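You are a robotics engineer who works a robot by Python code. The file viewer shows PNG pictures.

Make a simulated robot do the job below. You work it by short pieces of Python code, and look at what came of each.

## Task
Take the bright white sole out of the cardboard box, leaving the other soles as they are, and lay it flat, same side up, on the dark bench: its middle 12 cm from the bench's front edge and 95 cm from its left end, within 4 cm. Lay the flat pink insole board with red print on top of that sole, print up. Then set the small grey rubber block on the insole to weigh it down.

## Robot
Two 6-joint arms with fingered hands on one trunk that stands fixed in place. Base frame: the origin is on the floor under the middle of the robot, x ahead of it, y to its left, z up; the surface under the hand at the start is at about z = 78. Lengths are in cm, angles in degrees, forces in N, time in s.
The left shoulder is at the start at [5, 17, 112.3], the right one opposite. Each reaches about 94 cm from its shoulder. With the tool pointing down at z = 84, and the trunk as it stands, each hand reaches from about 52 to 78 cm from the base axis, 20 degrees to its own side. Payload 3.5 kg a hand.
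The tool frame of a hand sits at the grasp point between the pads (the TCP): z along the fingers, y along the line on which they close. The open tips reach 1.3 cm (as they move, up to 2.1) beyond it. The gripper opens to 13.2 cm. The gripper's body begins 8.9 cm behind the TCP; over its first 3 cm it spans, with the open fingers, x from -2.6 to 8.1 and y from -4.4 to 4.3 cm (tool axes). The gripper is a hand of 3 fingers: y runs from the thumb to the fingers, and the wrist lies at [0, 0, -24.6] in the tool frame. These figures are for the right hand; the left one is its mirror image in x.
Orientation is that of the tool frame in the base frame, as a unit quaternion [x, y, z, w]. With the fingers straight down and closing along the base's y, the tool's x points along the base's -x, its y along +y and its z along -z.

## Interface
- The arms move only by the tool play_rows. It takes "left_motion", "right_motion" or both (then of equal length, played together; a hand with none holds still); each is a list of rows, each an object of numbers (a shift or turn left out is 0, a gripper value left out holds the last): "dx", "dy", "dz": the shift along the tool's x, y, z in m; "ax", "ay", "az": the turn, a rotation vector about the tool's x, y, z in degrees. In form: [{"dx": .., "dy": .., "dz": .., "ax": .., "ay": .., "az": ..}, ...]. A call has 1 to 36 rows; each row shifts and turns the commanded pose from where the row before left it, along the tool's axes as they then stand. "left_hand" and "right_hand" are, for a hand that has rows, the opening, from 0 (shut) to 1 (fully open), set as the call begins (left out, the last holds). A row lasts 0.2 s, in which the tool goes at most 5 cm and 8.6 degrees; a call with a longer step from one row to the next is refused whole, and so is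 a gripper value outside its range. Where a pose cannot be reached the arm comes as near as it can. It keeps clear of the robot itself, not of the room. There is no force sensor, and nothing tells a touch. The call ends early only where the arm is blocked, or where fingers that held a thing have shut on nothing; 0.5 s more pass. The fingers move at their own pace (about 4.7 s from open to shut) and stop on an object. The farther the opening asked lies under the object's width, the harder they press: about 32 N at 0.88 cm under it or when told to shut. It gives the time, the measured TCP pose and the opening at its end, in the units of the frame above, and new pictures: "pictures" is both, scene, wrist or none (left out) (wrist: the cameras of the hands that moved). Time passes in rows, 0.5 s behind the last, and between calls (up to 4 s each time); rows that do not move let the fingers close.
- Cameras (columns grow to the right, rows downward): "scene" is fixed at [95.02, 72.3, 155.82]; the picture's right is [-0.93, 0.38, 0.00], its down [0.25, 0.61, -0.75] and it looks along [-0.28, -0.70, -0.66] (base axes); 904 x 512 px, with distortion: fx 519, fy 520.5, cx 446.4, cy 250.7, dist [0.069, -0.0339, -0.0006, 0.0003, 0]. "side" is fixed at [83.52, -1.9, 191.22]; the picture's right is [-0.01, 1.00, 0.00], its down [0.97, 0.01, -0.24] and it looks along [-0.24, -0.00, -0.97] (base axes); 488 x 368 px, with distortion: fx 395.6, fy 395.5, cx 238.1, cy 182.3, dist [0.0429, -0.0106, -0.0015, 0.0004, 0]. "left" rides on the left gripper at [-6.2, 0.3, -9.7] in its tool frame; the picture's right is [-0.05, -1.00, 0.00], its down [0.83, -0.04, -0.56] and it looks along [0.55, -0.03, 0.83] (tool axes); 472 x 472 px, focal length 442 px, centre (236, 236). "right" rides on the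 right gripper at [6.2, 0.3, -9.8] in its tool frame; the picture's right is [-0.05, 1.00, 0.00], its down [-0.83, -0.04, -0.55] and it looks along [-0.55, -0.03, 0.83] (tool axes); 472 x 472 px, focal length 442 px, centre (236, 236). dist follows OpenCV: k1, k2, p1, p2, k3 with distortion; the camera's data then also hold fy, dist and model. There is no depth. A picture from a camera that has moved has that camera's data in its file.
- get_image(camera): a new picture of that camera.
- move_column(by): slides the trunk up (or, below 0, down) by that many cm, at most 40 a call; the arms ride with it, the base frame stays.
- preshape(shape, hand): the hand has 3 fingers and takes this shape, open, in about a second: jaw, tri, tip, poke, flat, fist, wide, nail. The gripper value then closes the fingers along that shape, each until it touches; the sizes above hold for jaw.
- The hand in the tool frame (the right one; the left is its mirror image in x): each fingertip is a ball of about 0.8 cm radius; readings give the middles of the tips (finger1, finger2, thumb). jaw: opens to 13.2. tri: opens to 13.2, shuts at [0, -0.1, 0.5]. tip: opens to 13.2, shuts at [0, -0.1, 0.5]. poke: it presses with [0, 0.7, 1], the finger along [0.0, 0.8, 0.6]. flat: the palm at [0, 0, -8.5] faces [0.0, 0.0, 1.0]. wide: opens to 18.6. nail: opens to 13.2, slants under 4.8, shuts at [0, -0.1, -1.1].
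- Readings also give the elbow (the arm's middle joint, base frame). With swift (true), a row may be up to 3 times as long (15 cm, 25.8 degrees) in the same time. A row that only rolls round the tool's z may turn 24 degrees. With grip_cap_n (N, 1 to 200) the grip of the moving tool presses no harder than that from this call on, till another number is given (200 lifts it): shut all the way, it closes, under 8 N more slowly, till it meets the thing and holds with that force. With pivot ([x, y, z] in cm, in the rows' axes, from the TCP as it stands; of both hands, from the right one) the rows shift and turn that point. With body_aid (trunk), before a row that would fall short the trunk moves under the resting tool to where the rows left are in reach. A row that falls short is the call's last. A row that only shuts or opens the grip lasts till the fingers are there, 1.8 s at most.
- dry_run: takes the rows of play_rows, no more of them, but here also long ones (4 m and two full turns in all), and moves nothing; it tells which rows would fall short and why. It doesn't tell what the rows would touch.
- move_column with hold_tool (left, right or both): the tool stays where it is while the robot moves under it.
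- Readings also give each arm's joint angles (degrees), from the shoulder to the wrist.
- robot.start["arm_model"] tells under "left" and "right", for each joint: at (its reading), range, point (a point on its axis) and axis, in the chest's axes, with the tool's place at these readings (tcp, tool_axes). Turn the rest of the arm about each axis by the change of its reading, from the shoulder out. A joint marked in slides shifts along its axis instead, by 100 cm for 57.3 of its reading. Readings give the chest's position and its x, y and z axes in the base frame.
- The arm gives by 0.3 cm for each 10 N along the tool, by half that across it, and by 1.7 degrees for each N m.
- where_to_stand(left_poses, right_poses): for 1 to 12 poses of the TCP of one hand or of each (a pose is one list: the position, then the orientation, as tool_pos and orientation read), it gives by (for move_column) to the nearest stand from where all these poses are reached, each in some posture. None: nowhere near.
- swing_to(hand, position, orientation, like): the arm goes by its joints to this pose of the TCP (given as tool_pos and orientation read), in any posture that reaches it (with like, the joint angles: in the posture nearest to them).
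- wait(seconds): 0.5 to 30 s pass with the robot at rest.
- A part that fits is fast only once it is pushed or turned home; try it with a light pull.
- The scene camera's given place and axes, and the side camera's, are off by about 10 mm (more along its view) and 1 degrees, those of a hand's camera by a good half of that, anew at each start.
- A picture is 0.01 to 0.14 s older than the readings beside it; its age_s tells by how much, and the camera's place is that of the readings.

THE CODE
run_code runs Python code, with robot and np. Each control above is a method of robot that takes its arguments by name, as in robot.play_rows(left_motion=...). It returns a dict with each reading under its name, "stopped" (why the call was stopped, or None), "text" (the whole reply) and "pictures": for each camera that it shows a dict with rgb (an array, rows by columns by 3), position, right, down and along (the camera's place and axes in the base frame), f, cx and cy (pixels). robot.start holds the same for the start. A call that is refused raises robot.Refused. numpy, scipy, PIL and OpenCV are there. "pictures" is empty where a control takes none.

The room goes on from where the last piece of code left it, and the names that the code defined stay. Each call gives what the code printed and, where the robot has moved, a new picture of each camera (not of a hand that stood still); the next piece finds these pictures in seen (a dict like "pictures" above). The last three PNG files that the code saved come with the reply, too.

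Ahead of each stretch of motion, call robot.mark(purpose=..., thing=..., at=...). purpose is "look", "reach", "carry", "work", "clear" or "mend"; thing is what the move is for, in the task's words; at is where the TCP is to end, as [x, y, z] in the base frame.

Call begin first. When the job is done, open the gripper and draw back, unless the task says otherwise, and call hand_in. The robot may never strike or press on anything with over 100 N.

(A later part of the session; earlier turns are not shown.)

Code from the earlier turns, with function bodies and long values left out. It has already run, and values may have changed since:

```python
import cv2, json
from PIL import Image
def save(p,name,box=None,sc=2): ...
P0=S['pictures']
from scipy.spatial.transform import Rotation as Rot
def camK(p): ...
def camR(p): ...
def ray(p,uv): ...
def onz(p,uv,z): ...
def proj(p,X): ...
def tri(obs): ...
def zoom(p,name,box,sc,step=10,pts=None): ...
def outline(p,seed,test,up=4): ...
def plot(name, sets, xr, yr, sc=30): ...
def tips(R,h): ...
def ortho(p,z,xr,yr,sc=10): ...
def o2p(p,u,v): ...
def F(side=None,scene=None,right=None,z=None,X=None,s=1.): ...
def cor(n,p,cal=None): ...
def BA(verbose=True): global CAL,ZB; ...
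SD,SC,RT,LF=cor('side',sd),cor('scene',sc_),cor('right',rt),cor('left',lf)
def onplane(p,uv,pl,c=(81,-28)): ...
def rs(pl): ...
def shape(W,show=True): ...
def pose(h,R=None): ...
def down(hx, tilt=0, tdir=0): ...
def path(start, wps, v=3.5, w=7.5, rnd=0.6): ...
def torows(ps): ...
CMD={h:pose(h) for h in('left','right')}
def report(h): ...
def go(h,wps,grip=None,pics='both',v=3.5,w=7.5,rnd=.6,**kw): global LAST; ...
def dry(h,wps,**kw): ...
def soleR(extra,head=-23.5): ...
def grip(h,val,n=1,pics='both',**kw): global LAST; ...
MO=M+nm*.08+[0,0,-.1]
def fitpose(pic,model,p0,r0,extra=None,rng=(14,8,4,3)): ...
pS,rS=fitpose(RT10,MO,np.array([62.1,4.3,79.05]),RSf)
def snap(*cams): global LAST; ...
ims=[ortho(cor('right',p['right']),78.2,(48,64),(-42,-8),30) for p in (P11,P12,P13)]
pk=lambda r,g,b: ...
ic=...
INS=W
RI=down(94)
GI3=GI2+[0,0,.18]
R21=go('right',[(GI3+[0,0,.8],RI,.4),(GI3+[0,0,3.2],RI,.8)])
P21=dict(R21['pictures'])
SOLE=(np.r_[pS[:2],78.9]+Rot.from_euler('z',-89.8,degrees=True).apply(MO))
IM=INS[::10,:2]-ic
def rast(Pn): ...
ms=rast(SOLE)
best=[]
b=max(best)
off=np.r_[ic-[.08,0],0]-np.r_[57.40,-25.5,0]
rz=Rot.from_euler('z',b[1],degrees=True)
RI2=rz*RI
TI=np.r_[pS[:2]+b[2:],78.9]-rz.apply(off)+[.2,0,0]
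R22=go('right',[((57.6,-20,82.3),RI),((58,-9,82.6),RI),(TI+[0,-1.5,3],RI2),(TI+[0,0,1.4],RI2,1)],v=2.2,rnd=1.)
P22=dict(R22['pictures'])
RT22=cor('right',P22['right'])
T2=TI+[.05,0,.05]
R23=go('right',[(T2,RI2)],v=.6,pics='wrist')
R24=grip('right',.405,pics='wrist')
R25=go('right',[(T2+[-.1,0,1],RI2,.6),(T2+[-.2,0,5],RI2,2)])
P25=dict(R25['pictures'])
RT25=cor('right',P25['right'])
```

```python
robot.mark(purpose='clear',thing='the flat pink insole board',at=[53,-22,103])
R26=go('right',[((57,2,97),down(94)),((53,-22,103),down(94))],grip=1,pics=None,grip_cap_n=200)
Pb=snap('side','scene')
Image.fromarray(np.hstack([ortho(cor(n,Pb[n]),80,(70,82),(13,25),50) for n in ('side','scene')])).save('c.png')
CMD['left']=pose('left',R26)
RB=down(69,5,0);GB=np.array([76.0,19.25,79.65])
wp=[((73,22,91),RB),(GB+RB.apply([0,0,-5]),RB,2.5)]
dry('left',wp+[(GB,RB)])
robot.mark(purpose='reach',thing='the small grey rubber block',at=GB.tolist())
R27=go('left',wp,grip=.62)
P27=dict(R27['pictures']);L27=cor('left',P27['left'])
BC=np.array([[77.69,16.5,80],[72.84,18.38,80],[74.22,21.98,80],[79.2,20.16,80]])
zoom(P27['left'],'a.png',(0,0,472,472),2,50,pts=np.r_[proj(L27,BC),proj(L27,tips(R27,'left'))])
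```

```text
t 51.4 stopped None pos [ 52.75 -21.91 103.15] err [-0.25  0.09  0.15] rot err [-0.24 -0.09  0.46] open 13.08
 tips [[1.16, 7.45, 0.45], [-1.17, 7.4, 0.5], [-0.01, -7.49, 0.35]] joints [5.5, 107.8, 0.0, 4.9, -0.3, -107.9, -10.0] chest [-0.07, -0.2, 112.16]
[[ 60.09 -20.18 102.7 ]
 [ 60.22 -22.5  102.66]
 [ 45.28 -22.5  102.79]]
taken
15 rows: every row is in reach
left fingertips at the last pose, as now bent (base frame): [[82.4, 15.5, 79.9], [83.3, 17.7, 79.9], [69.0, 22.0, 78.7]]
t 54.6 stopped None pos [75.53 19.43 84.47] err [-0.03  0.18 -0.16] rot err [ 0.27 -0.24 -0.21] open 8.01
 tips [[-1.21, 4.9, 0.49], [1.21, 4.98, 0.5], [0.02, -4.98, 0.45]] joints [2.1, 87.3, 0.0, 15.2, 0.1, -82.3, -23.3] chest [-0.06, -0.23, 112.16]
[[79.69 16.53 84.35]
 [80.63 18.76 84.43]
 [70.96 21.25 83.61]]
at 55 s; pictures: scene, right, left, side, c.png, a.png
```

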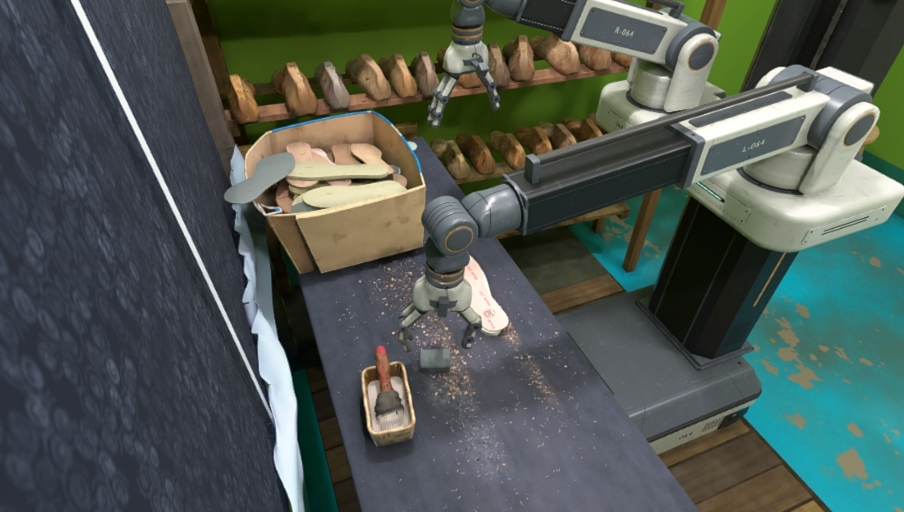

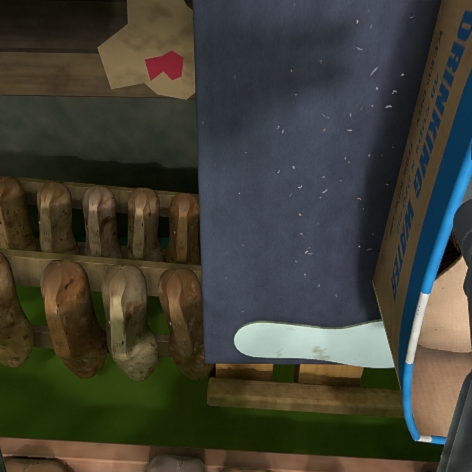

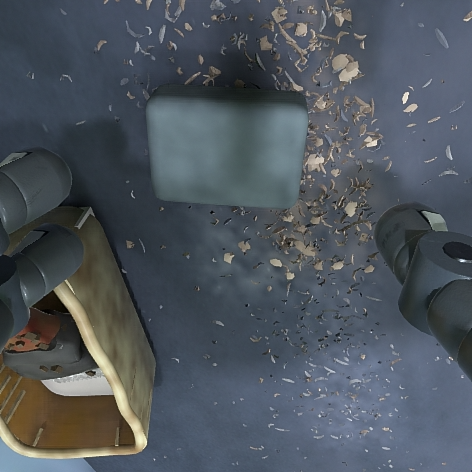

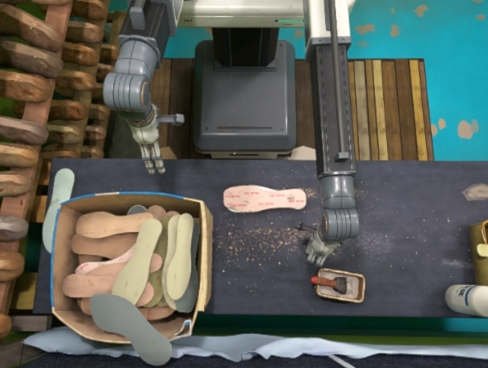

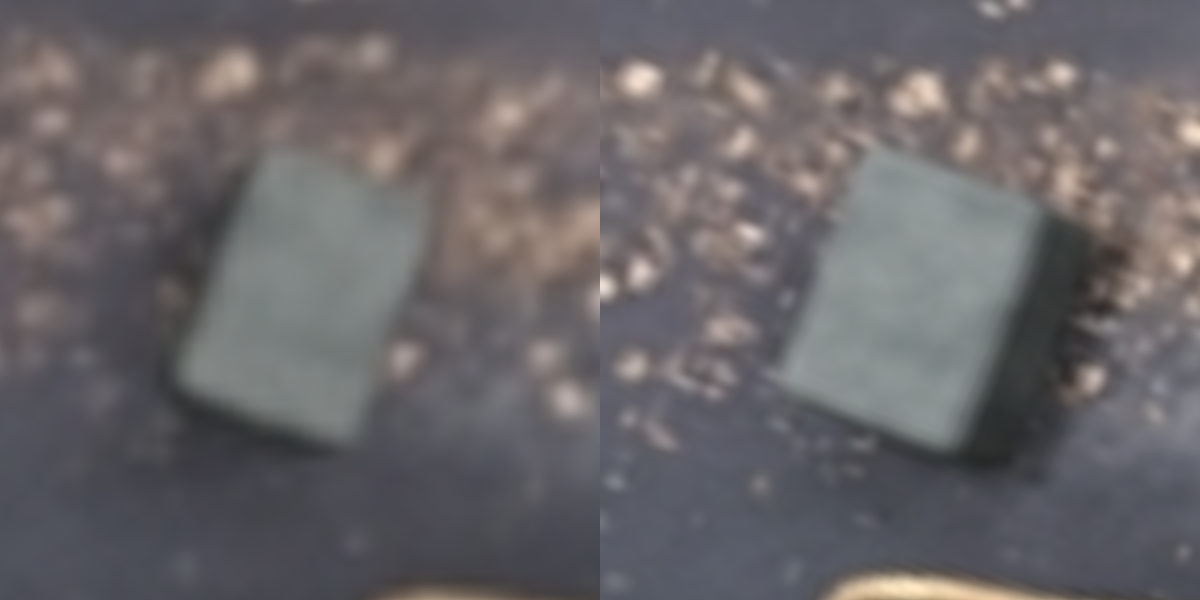

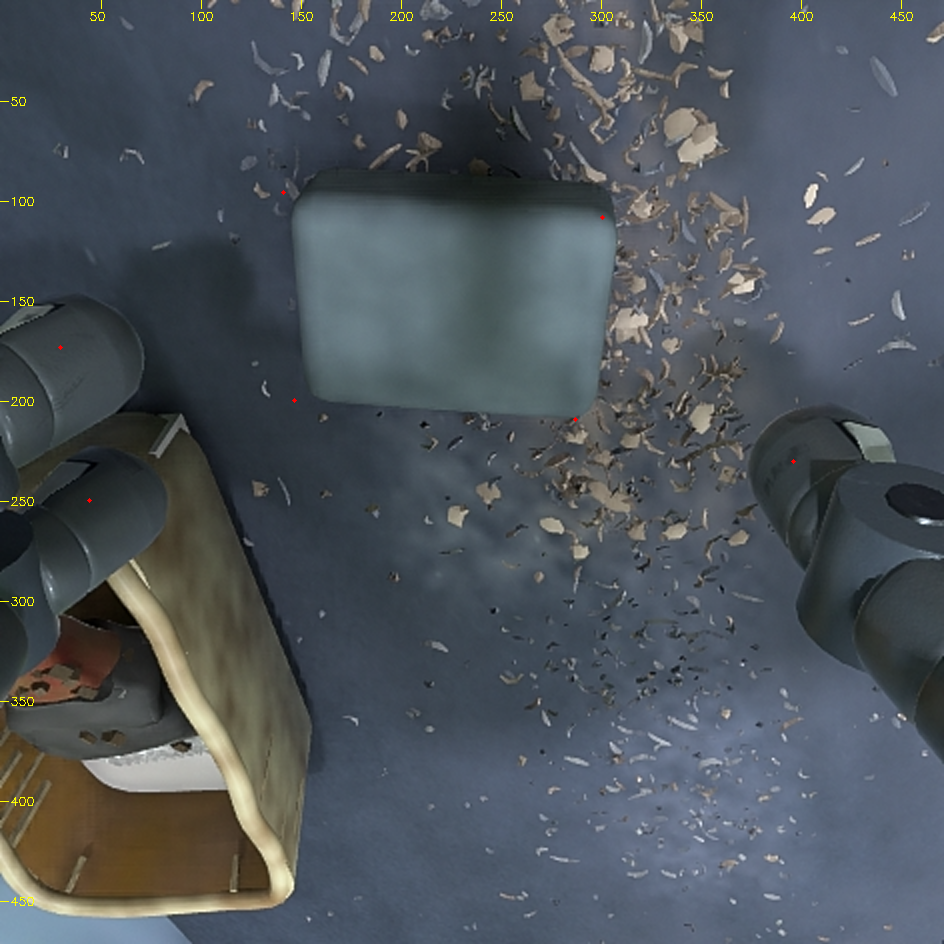

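```python
P28=snap('left');L28=cor('left',P28['left'])
print(np.abs(P28['left']['rgb'].astype(float)-P27['left']['rgb'])[60:230,120:330].mean())
print(onz(L28,[(146,97),(307,103),(298,208),(153,200)],79.9))
print('tub corner',tri([(SD,(320.5,268.5)),(SC,(403,363))]),'handle',tri([(SD,(313.5,279.5)),(SC,(381,349.5))]))
print(GB+RB.apply([[-1.2,4.4,.5],[1.2,4.4,.5],[1.2,5.3,-4],[0,-4.4,.45]]))
```

```text
taken
6.332464985994398
[[77.6  16.61 79.9 ]
 [72.62 18.31 79.9 ]
 [73.83 22.09 79.9 ]
 [79.02 20.29 79.9 ]]
tub corner (array([82.08, 20.18, 82.76]), [array([ 0. , -0.3]), array([-0.5,  0.1])]) handle (array([85.  , 17.79, 84.98]), [array([ 0. , -0.2]), array([-0.3,  0.1])])
[[79.71 16.55 79.47]
 [80.56 18.79 79.55]
 [81.01 18.47 84.1 ]
 [71.95 20.83 78.84]]
at 55 s; pictures: none, as the robot has not moved
```

```python
GB=np.array([75.8,18.95,79.7])
R29=go('left',[(GB,RB)],grip=.52,v=1.5)
u=R29['pictures']['left']
R30=grip('left',0,grip_cap_n=14)
Image.fromarray(np.hstack([R['pictures']['left']['rgb'] for R in (R29,R30)]).astype(np.uint8)).save('a.png')
zoom(R30['pictures']['scene'],'b.png',(360,300,500,400),8)
```

```text
t 56.1 stopped None pos [75.77 19.03 79.73] err [-0.03  0.08  0.03] rot err [ 0.27 -0.24 -0.21] open 6.77
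 tips [[-1.24, 4.26, 0.53], [1.19, 4.21, 0.58], [-0.01, -4.31, 0.49]] joints [1.8, 83.3, 0.0, 15.6, 0.1, -78.2, -23.0] chest [-0.06, -0.23, 112.17]
[[79.33 16.33 79.51]
 [80.16 18.62 79.55]
 [71.81 20.58 78.88]]
t 57.5 stopped None pos [75.8  19.01 79.68] err [ 0.    0.06 -0.02] rot err [ 0.24  0.01 -0.21] open 5.03
 tips [[-1.2, 3.35, 0.48], [1.2, 3.34, 0.51], [-0.03, -3.42, 0.4]] joints [1.8, 83.3, 0.0, 15.6, 0.1, -78.3, -23.0] chest [-0.06, -0.23, 112.16]
[[78.52 16.68 79.43]
 [79.38 18.92 79.48]
 [72.65 20.22 79.01]]
at 58 s; pictures: scene, left, side, a.png, b.png
```

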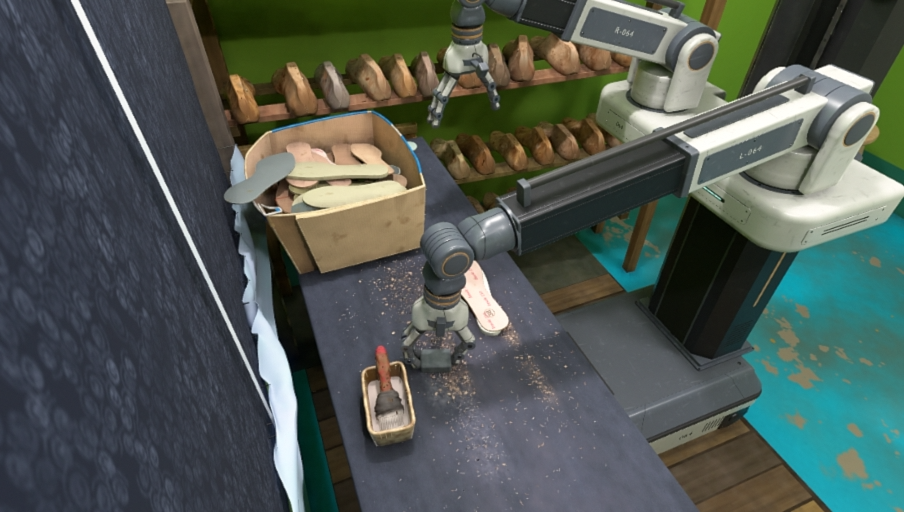

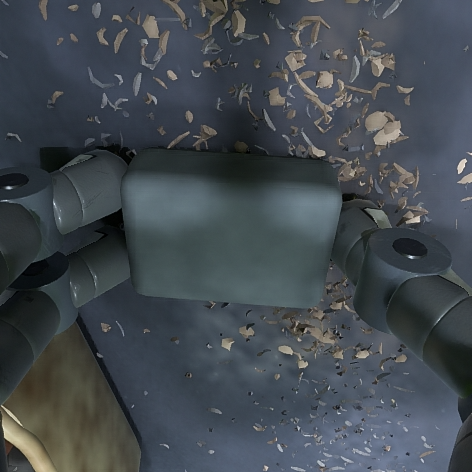

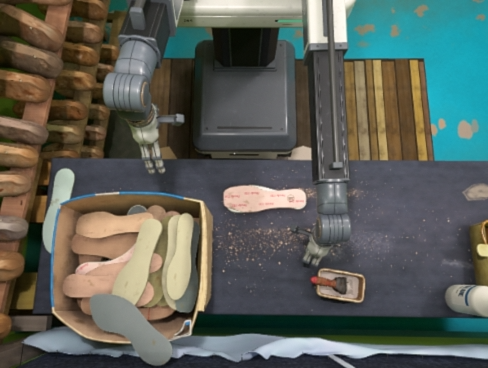

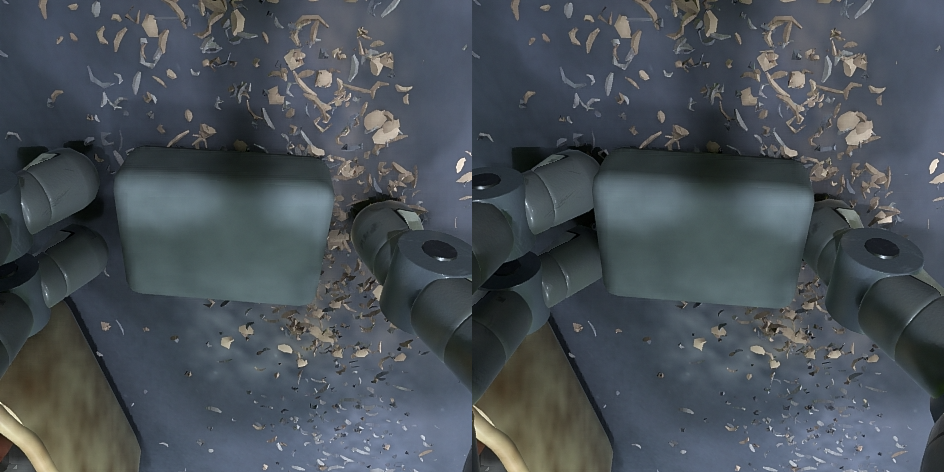

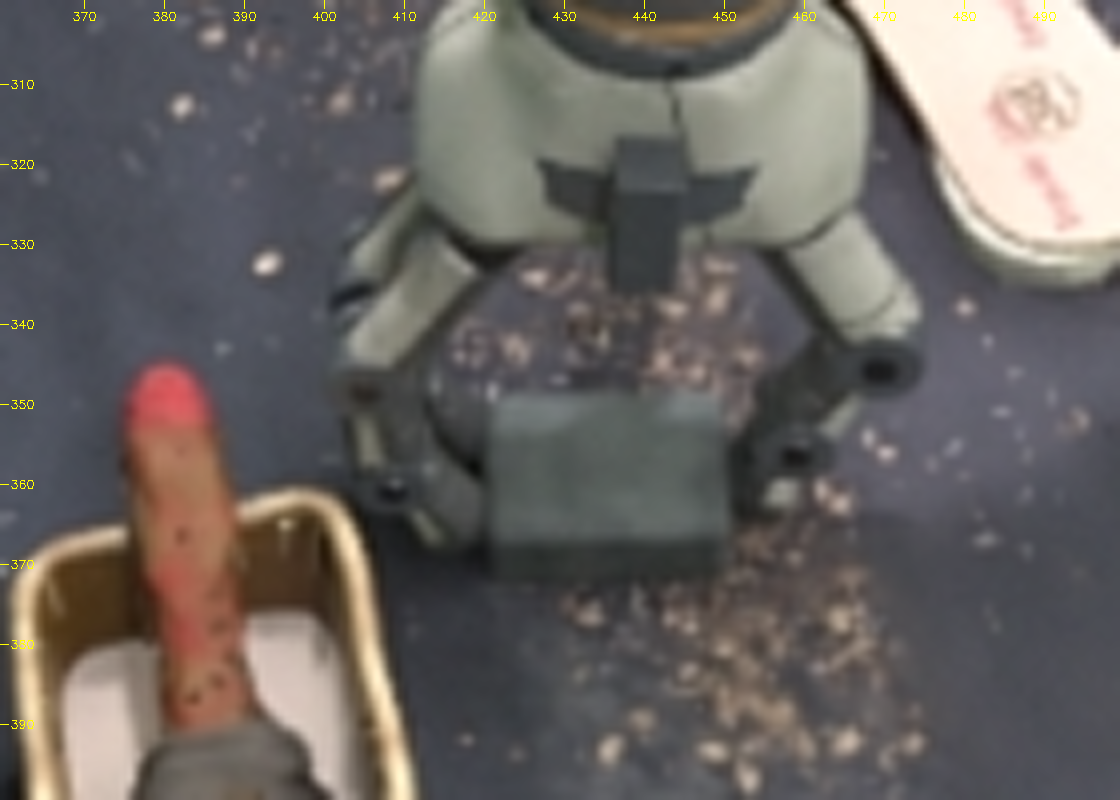

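```python
RB2=Rot.from_euler('z',-69,degrees=True)*down(69,4.2,0)
TB=np.array([62.05,3.8,81.02])
robot.mark(purpose='carry',thing='the small grey rubber block',at=TB.tolist())
R31=go('left',[(GB+[-.6,-.6,5],RB,1.8),(TB+[0,0,4.5],RB2),(TB+[0,0,1.5],RB2,1.5)])
P31=dict(R31['pictures']);P31.update(snap('side'));L31=cor('left',P31['left'])
zoom(P31['left'],'a.png',(0,0,472,472),2,50,pts=proj(L31,SOLE[::2]))
zoom(P31['scene'],'b.png',(420,230,540,350),8)
```

```text
t 61.6 stopped None pos [61.91  3.89 82.48] err [-0.14  0.09 -0.04] rot err [-0.09 -0.22 -0.22] open 5.02
 tips [[-1.2, 3.35, 0.48], [1.2, 3.34, 0.51], [-0.03, -3.42, 0.4]] joints [-11.1, 84.8, 0.0, 8.9, 3.9, -82.4, -79.5] chest [-0.07, -0.24, 112.16]
[[60.71  0.52 82.2 ]
 [63.11  0.52 82.24]
 [61.91  7.27 81.84]]
taken
at 62 s; pictures: scene, left, side, a.png, b.png
```

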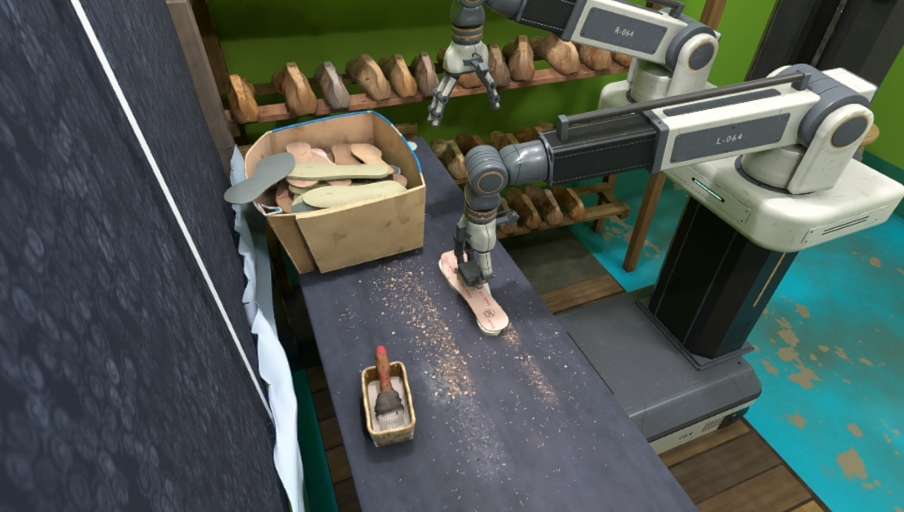

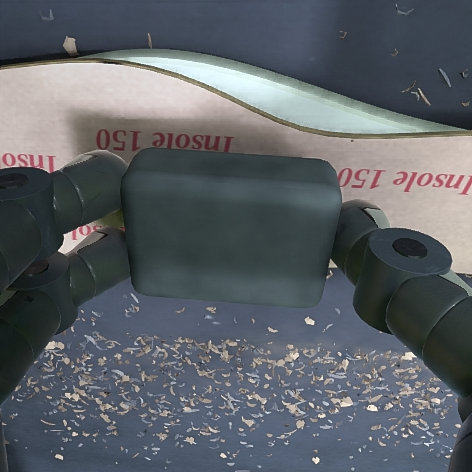

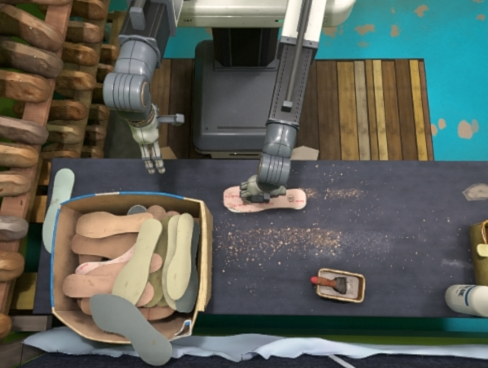

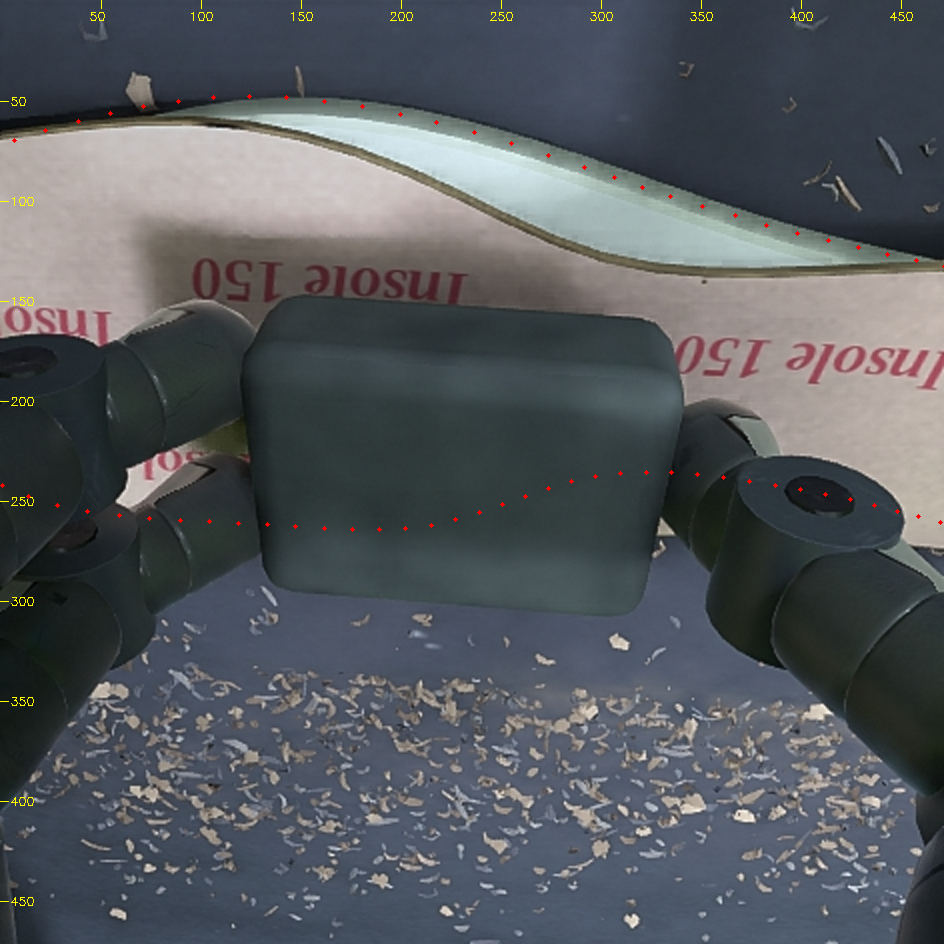

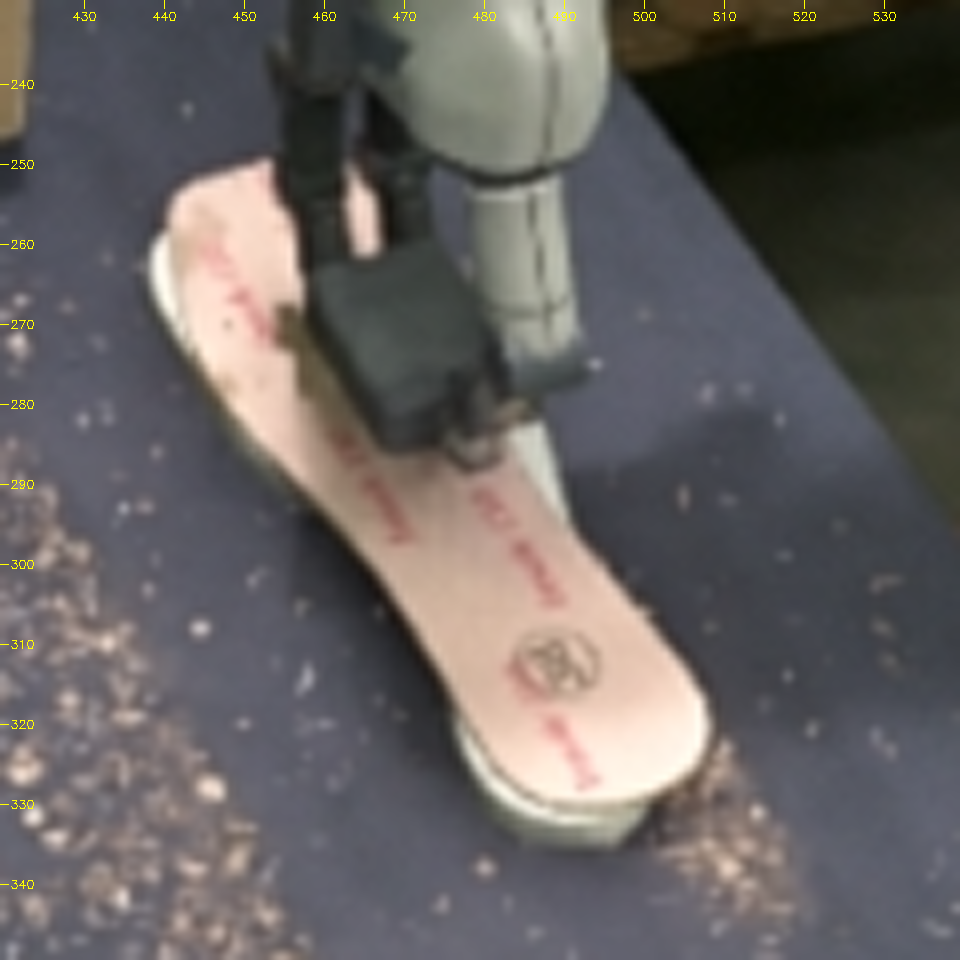

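```python
TB=TB+[.15,0,0]
R32=go('left',[(TB,RB2)],v=.7,pics='wrist')
robot.mark(purpose='clear',thing='the small grey rubber block',at=[55,28,104])
R33=grip('left',.465)
Image.fromarray(np.hstack([R['pictures']['left']['rgb'] for R in (R32,R33)]).astype(np.uint8)).save('a.png')
```

```text
t 62.9 stopped None pos [62.12  3.98 81.19] err [-0.08  0.18  0.17] rot err [-0.09 -0.22 -0.22] open 5.02
 tips [[-1.2, 3.35, 0.48], [1.2, 3.34, 0.51], [-0.03, -3.42, 0.4]] joints [-11.0, 83.5, 0.0, 9.1, 3.9, -81.1, -79.8] chest [-0.06, -0.24, 112.16]
[[60.92  0.61 80.91]
 [63.32  0.61 80.95]
 [62.12  7.36 80.55]]
t 63.9 stopped None pos [62.12  3.97 81.22] err [-0.08  0.17  0.2 ] rot err [-0.09 -0.22 -0.22] open 6.0
 tips [[-1.17, 3.89, 0.54], [1.22, 3.8, 0.54], [0.03, -3.87, 0.43]] joints [-11.0, 83.5, 0.0, 9.1, 3.9, -81.1, -79.8] chest [-0.07, -0.24, 112.16]
[[60.95  0.06 80.92]
 [63.34  0.14 80.98]
 [62.18  7.8  80.52]]
at 64 s; pictures: scene, left, side, a.png
```

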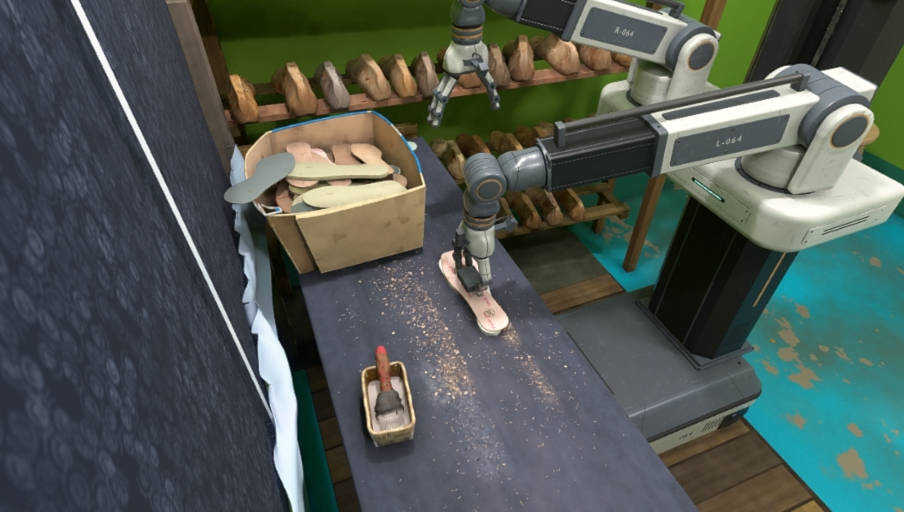

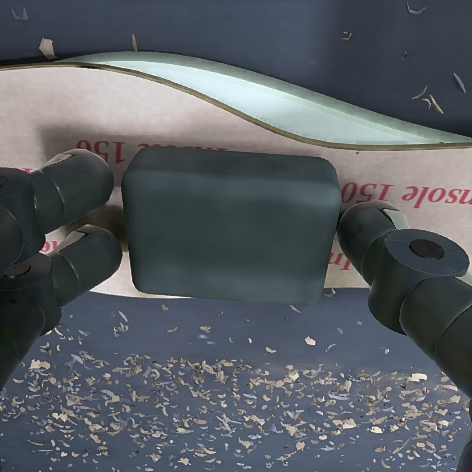

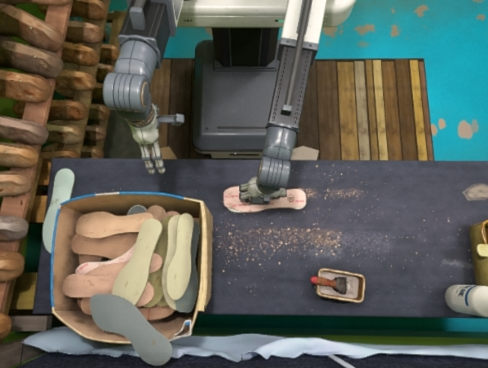

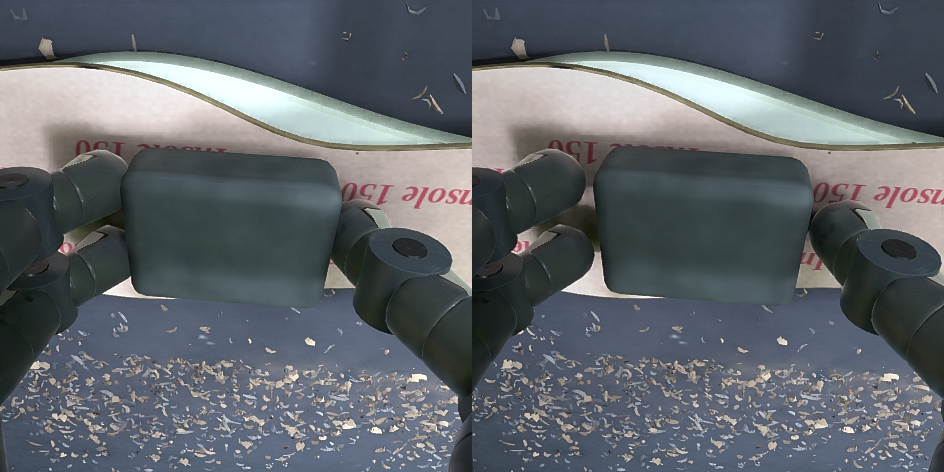

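```python
R34=go('left',[(TB+[0,.1,5],RB2)],v=1.8,pics='wrist')
R35=go('left',[((60,9,96),down(0)),((55,28,104),down(10))],grip=1,grip_cap_n=200,pics=None)
PF=snap('side','scene')
o=outline(PF['side'],(240,198),lambda r,g,b:r>175)
for n in('side','scene'):
    im=ortho(cor(n,PF[n]),79.1,(48,72),(-12,22),24)
    cv2.drawMarker(im,(int((4.9+12)*24),int((62.1-48)*24)),(255,0,0))
    ims=[im] if n=='side' else ims+[im]
Image.fromarray(np.hstack(ims)).save('a.png')
zoom(PF['scene'],'b.png',(350,230,540,450),5)
A=[cv2.resize(np.asarray(p['side']['rgb']).astype(np.uint8)[150:368,20:488],None,fx=3,fy=3,interpolation=cv2.INTER_CUBIC) for p in (P0,PF)]
Image.fromarray(np.vstack(A)).save('c.png')
print('sole centroid from front',pS[0]-50.1,'from left end',99.9-pS[1],'outline middle from left end',99.9-(SOLE[:,1].min()+SOLE[:,1].max())/2)
```

```text
t 65.2 stopped None pos [61.84  3.95 86.11] err [-0.36  0.05  0.09] rot err [-0.2  -0.33 -0.11] open 6.04
 tips [[-1.17, 3.89, 0.54], [1.22, 3.8, 0.54], [0.03, -3.87, 0.43]] joints [-11.0, 88.4, 0.0, 8.8, 3.9, -85.9, -79.4] chest [-0.07, -0.24, 112.16]
[[60.68  0.03 85.81]
 [63.06  0.12 85.88]
 [61.9   7.78 85.4 ]]
t 68.2 stopped None pos [ 54.68  28.26 104.15] err [-0.32  0.26  0.15] rot err [ 0.35 -0.08 -0.48] open 13.21
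 tips [[-1.2, 7.4, 0.46], [1.22, 7.49, 0.55], [0.0, -7.55, 0.37]] joints [12.9, 107.7, 0.0, 6.8, -0.1, -107.7, -93.4] chest [-0.08, -0.21, 112.16]
[[ 54.72  20.77 103.64]
 [ 57.12  21.08 103.56]
 [ 53.43  35.71 103.82]]
taken
sole centroid from front 12.123172795100437 from left end 95.70317572251172 outline middle from left end 94.48133568327539
at 68 s; pictures: scene, left, side, a.png, b.png, c.png
```

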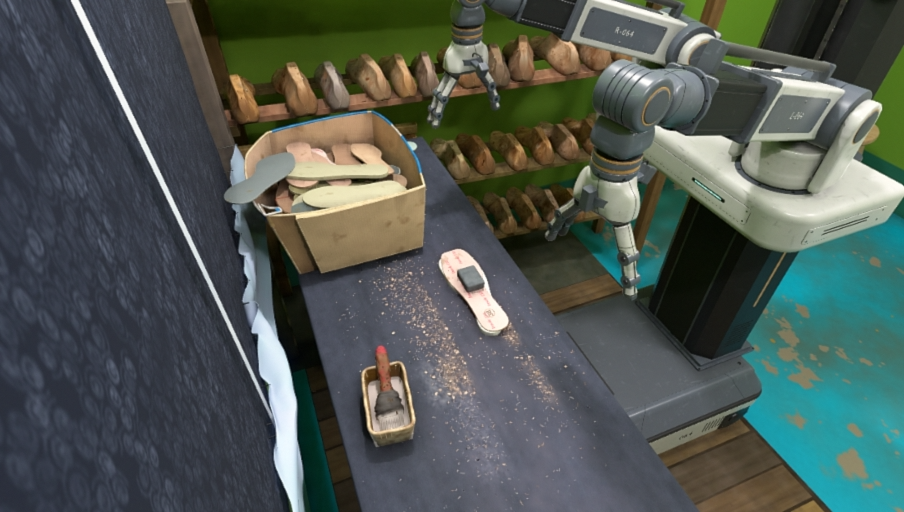

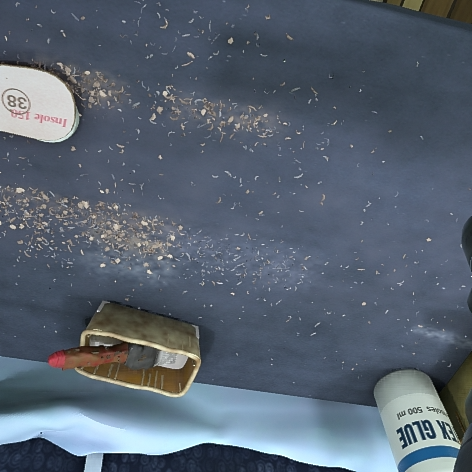

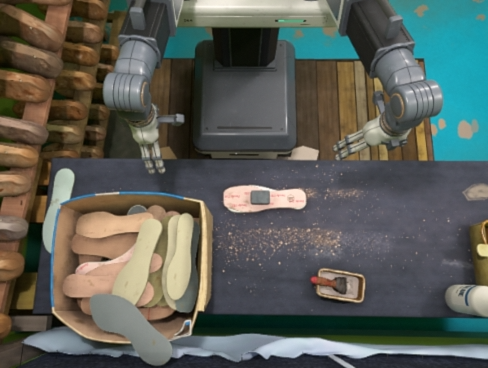

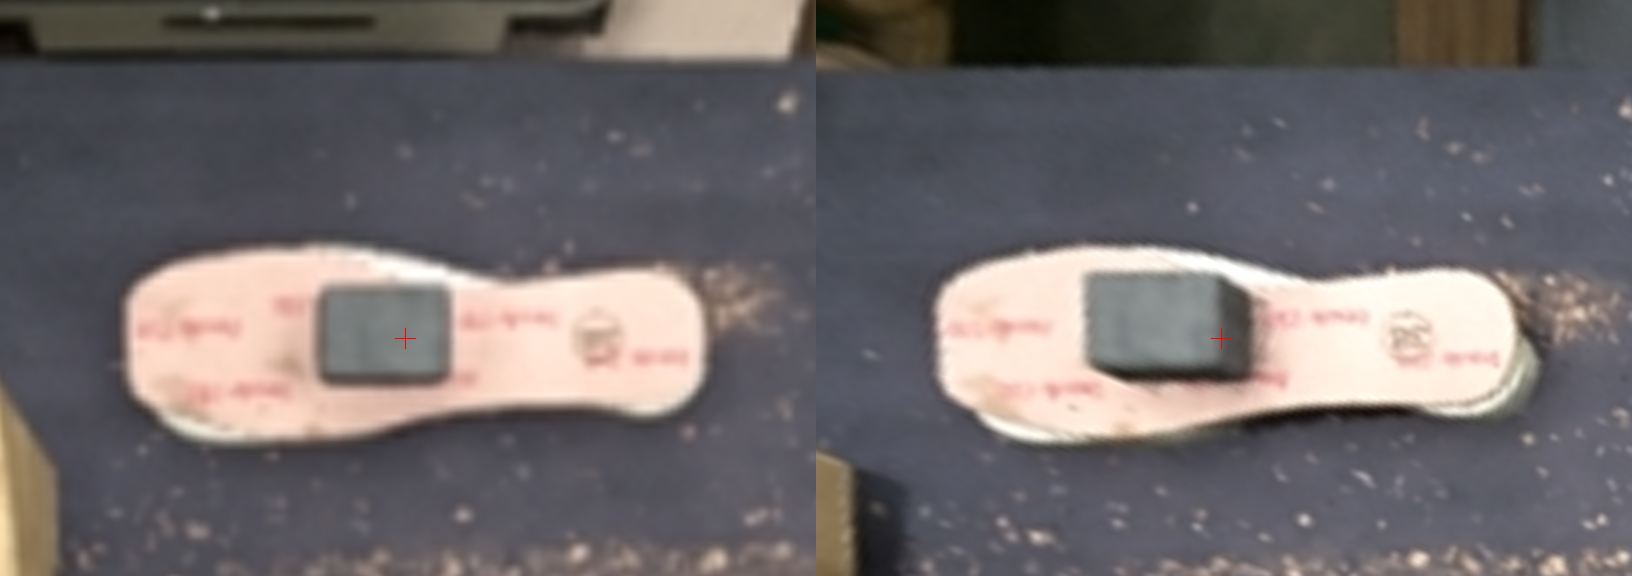

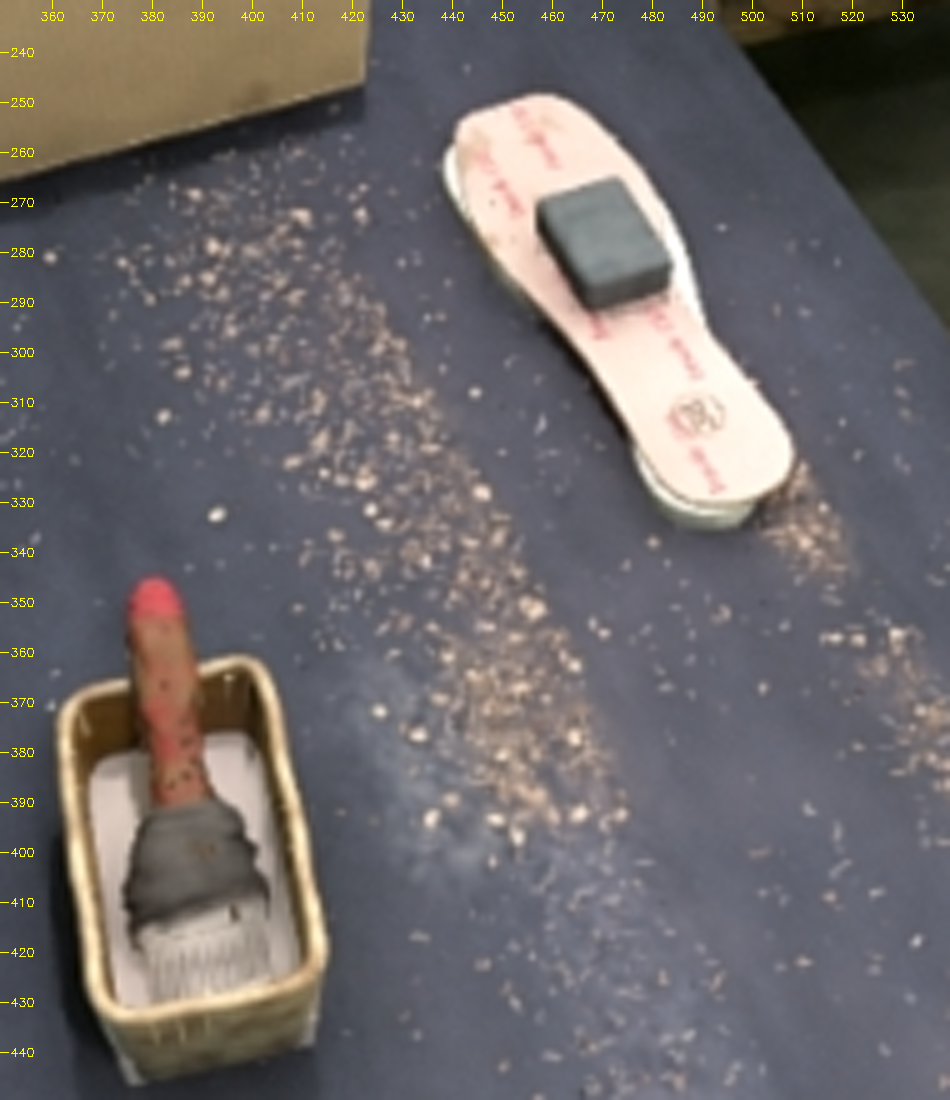

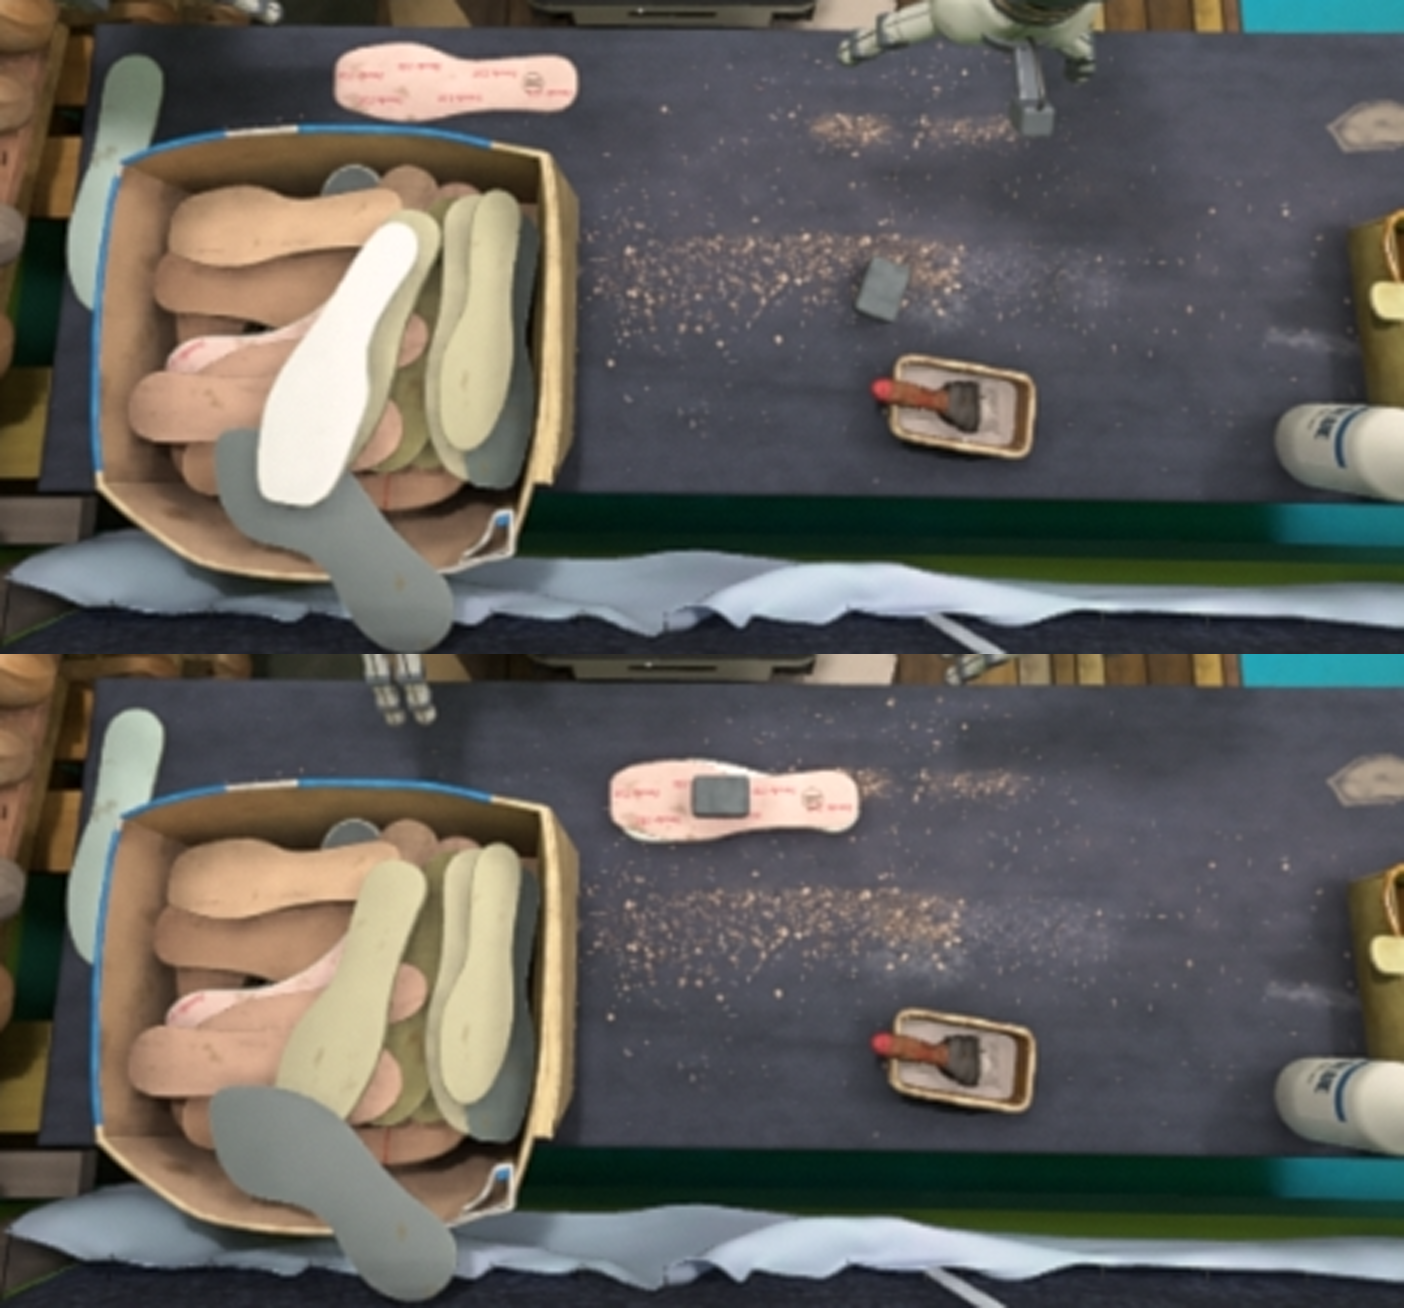

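Request:
hand_in()

```text
Handed in.
```

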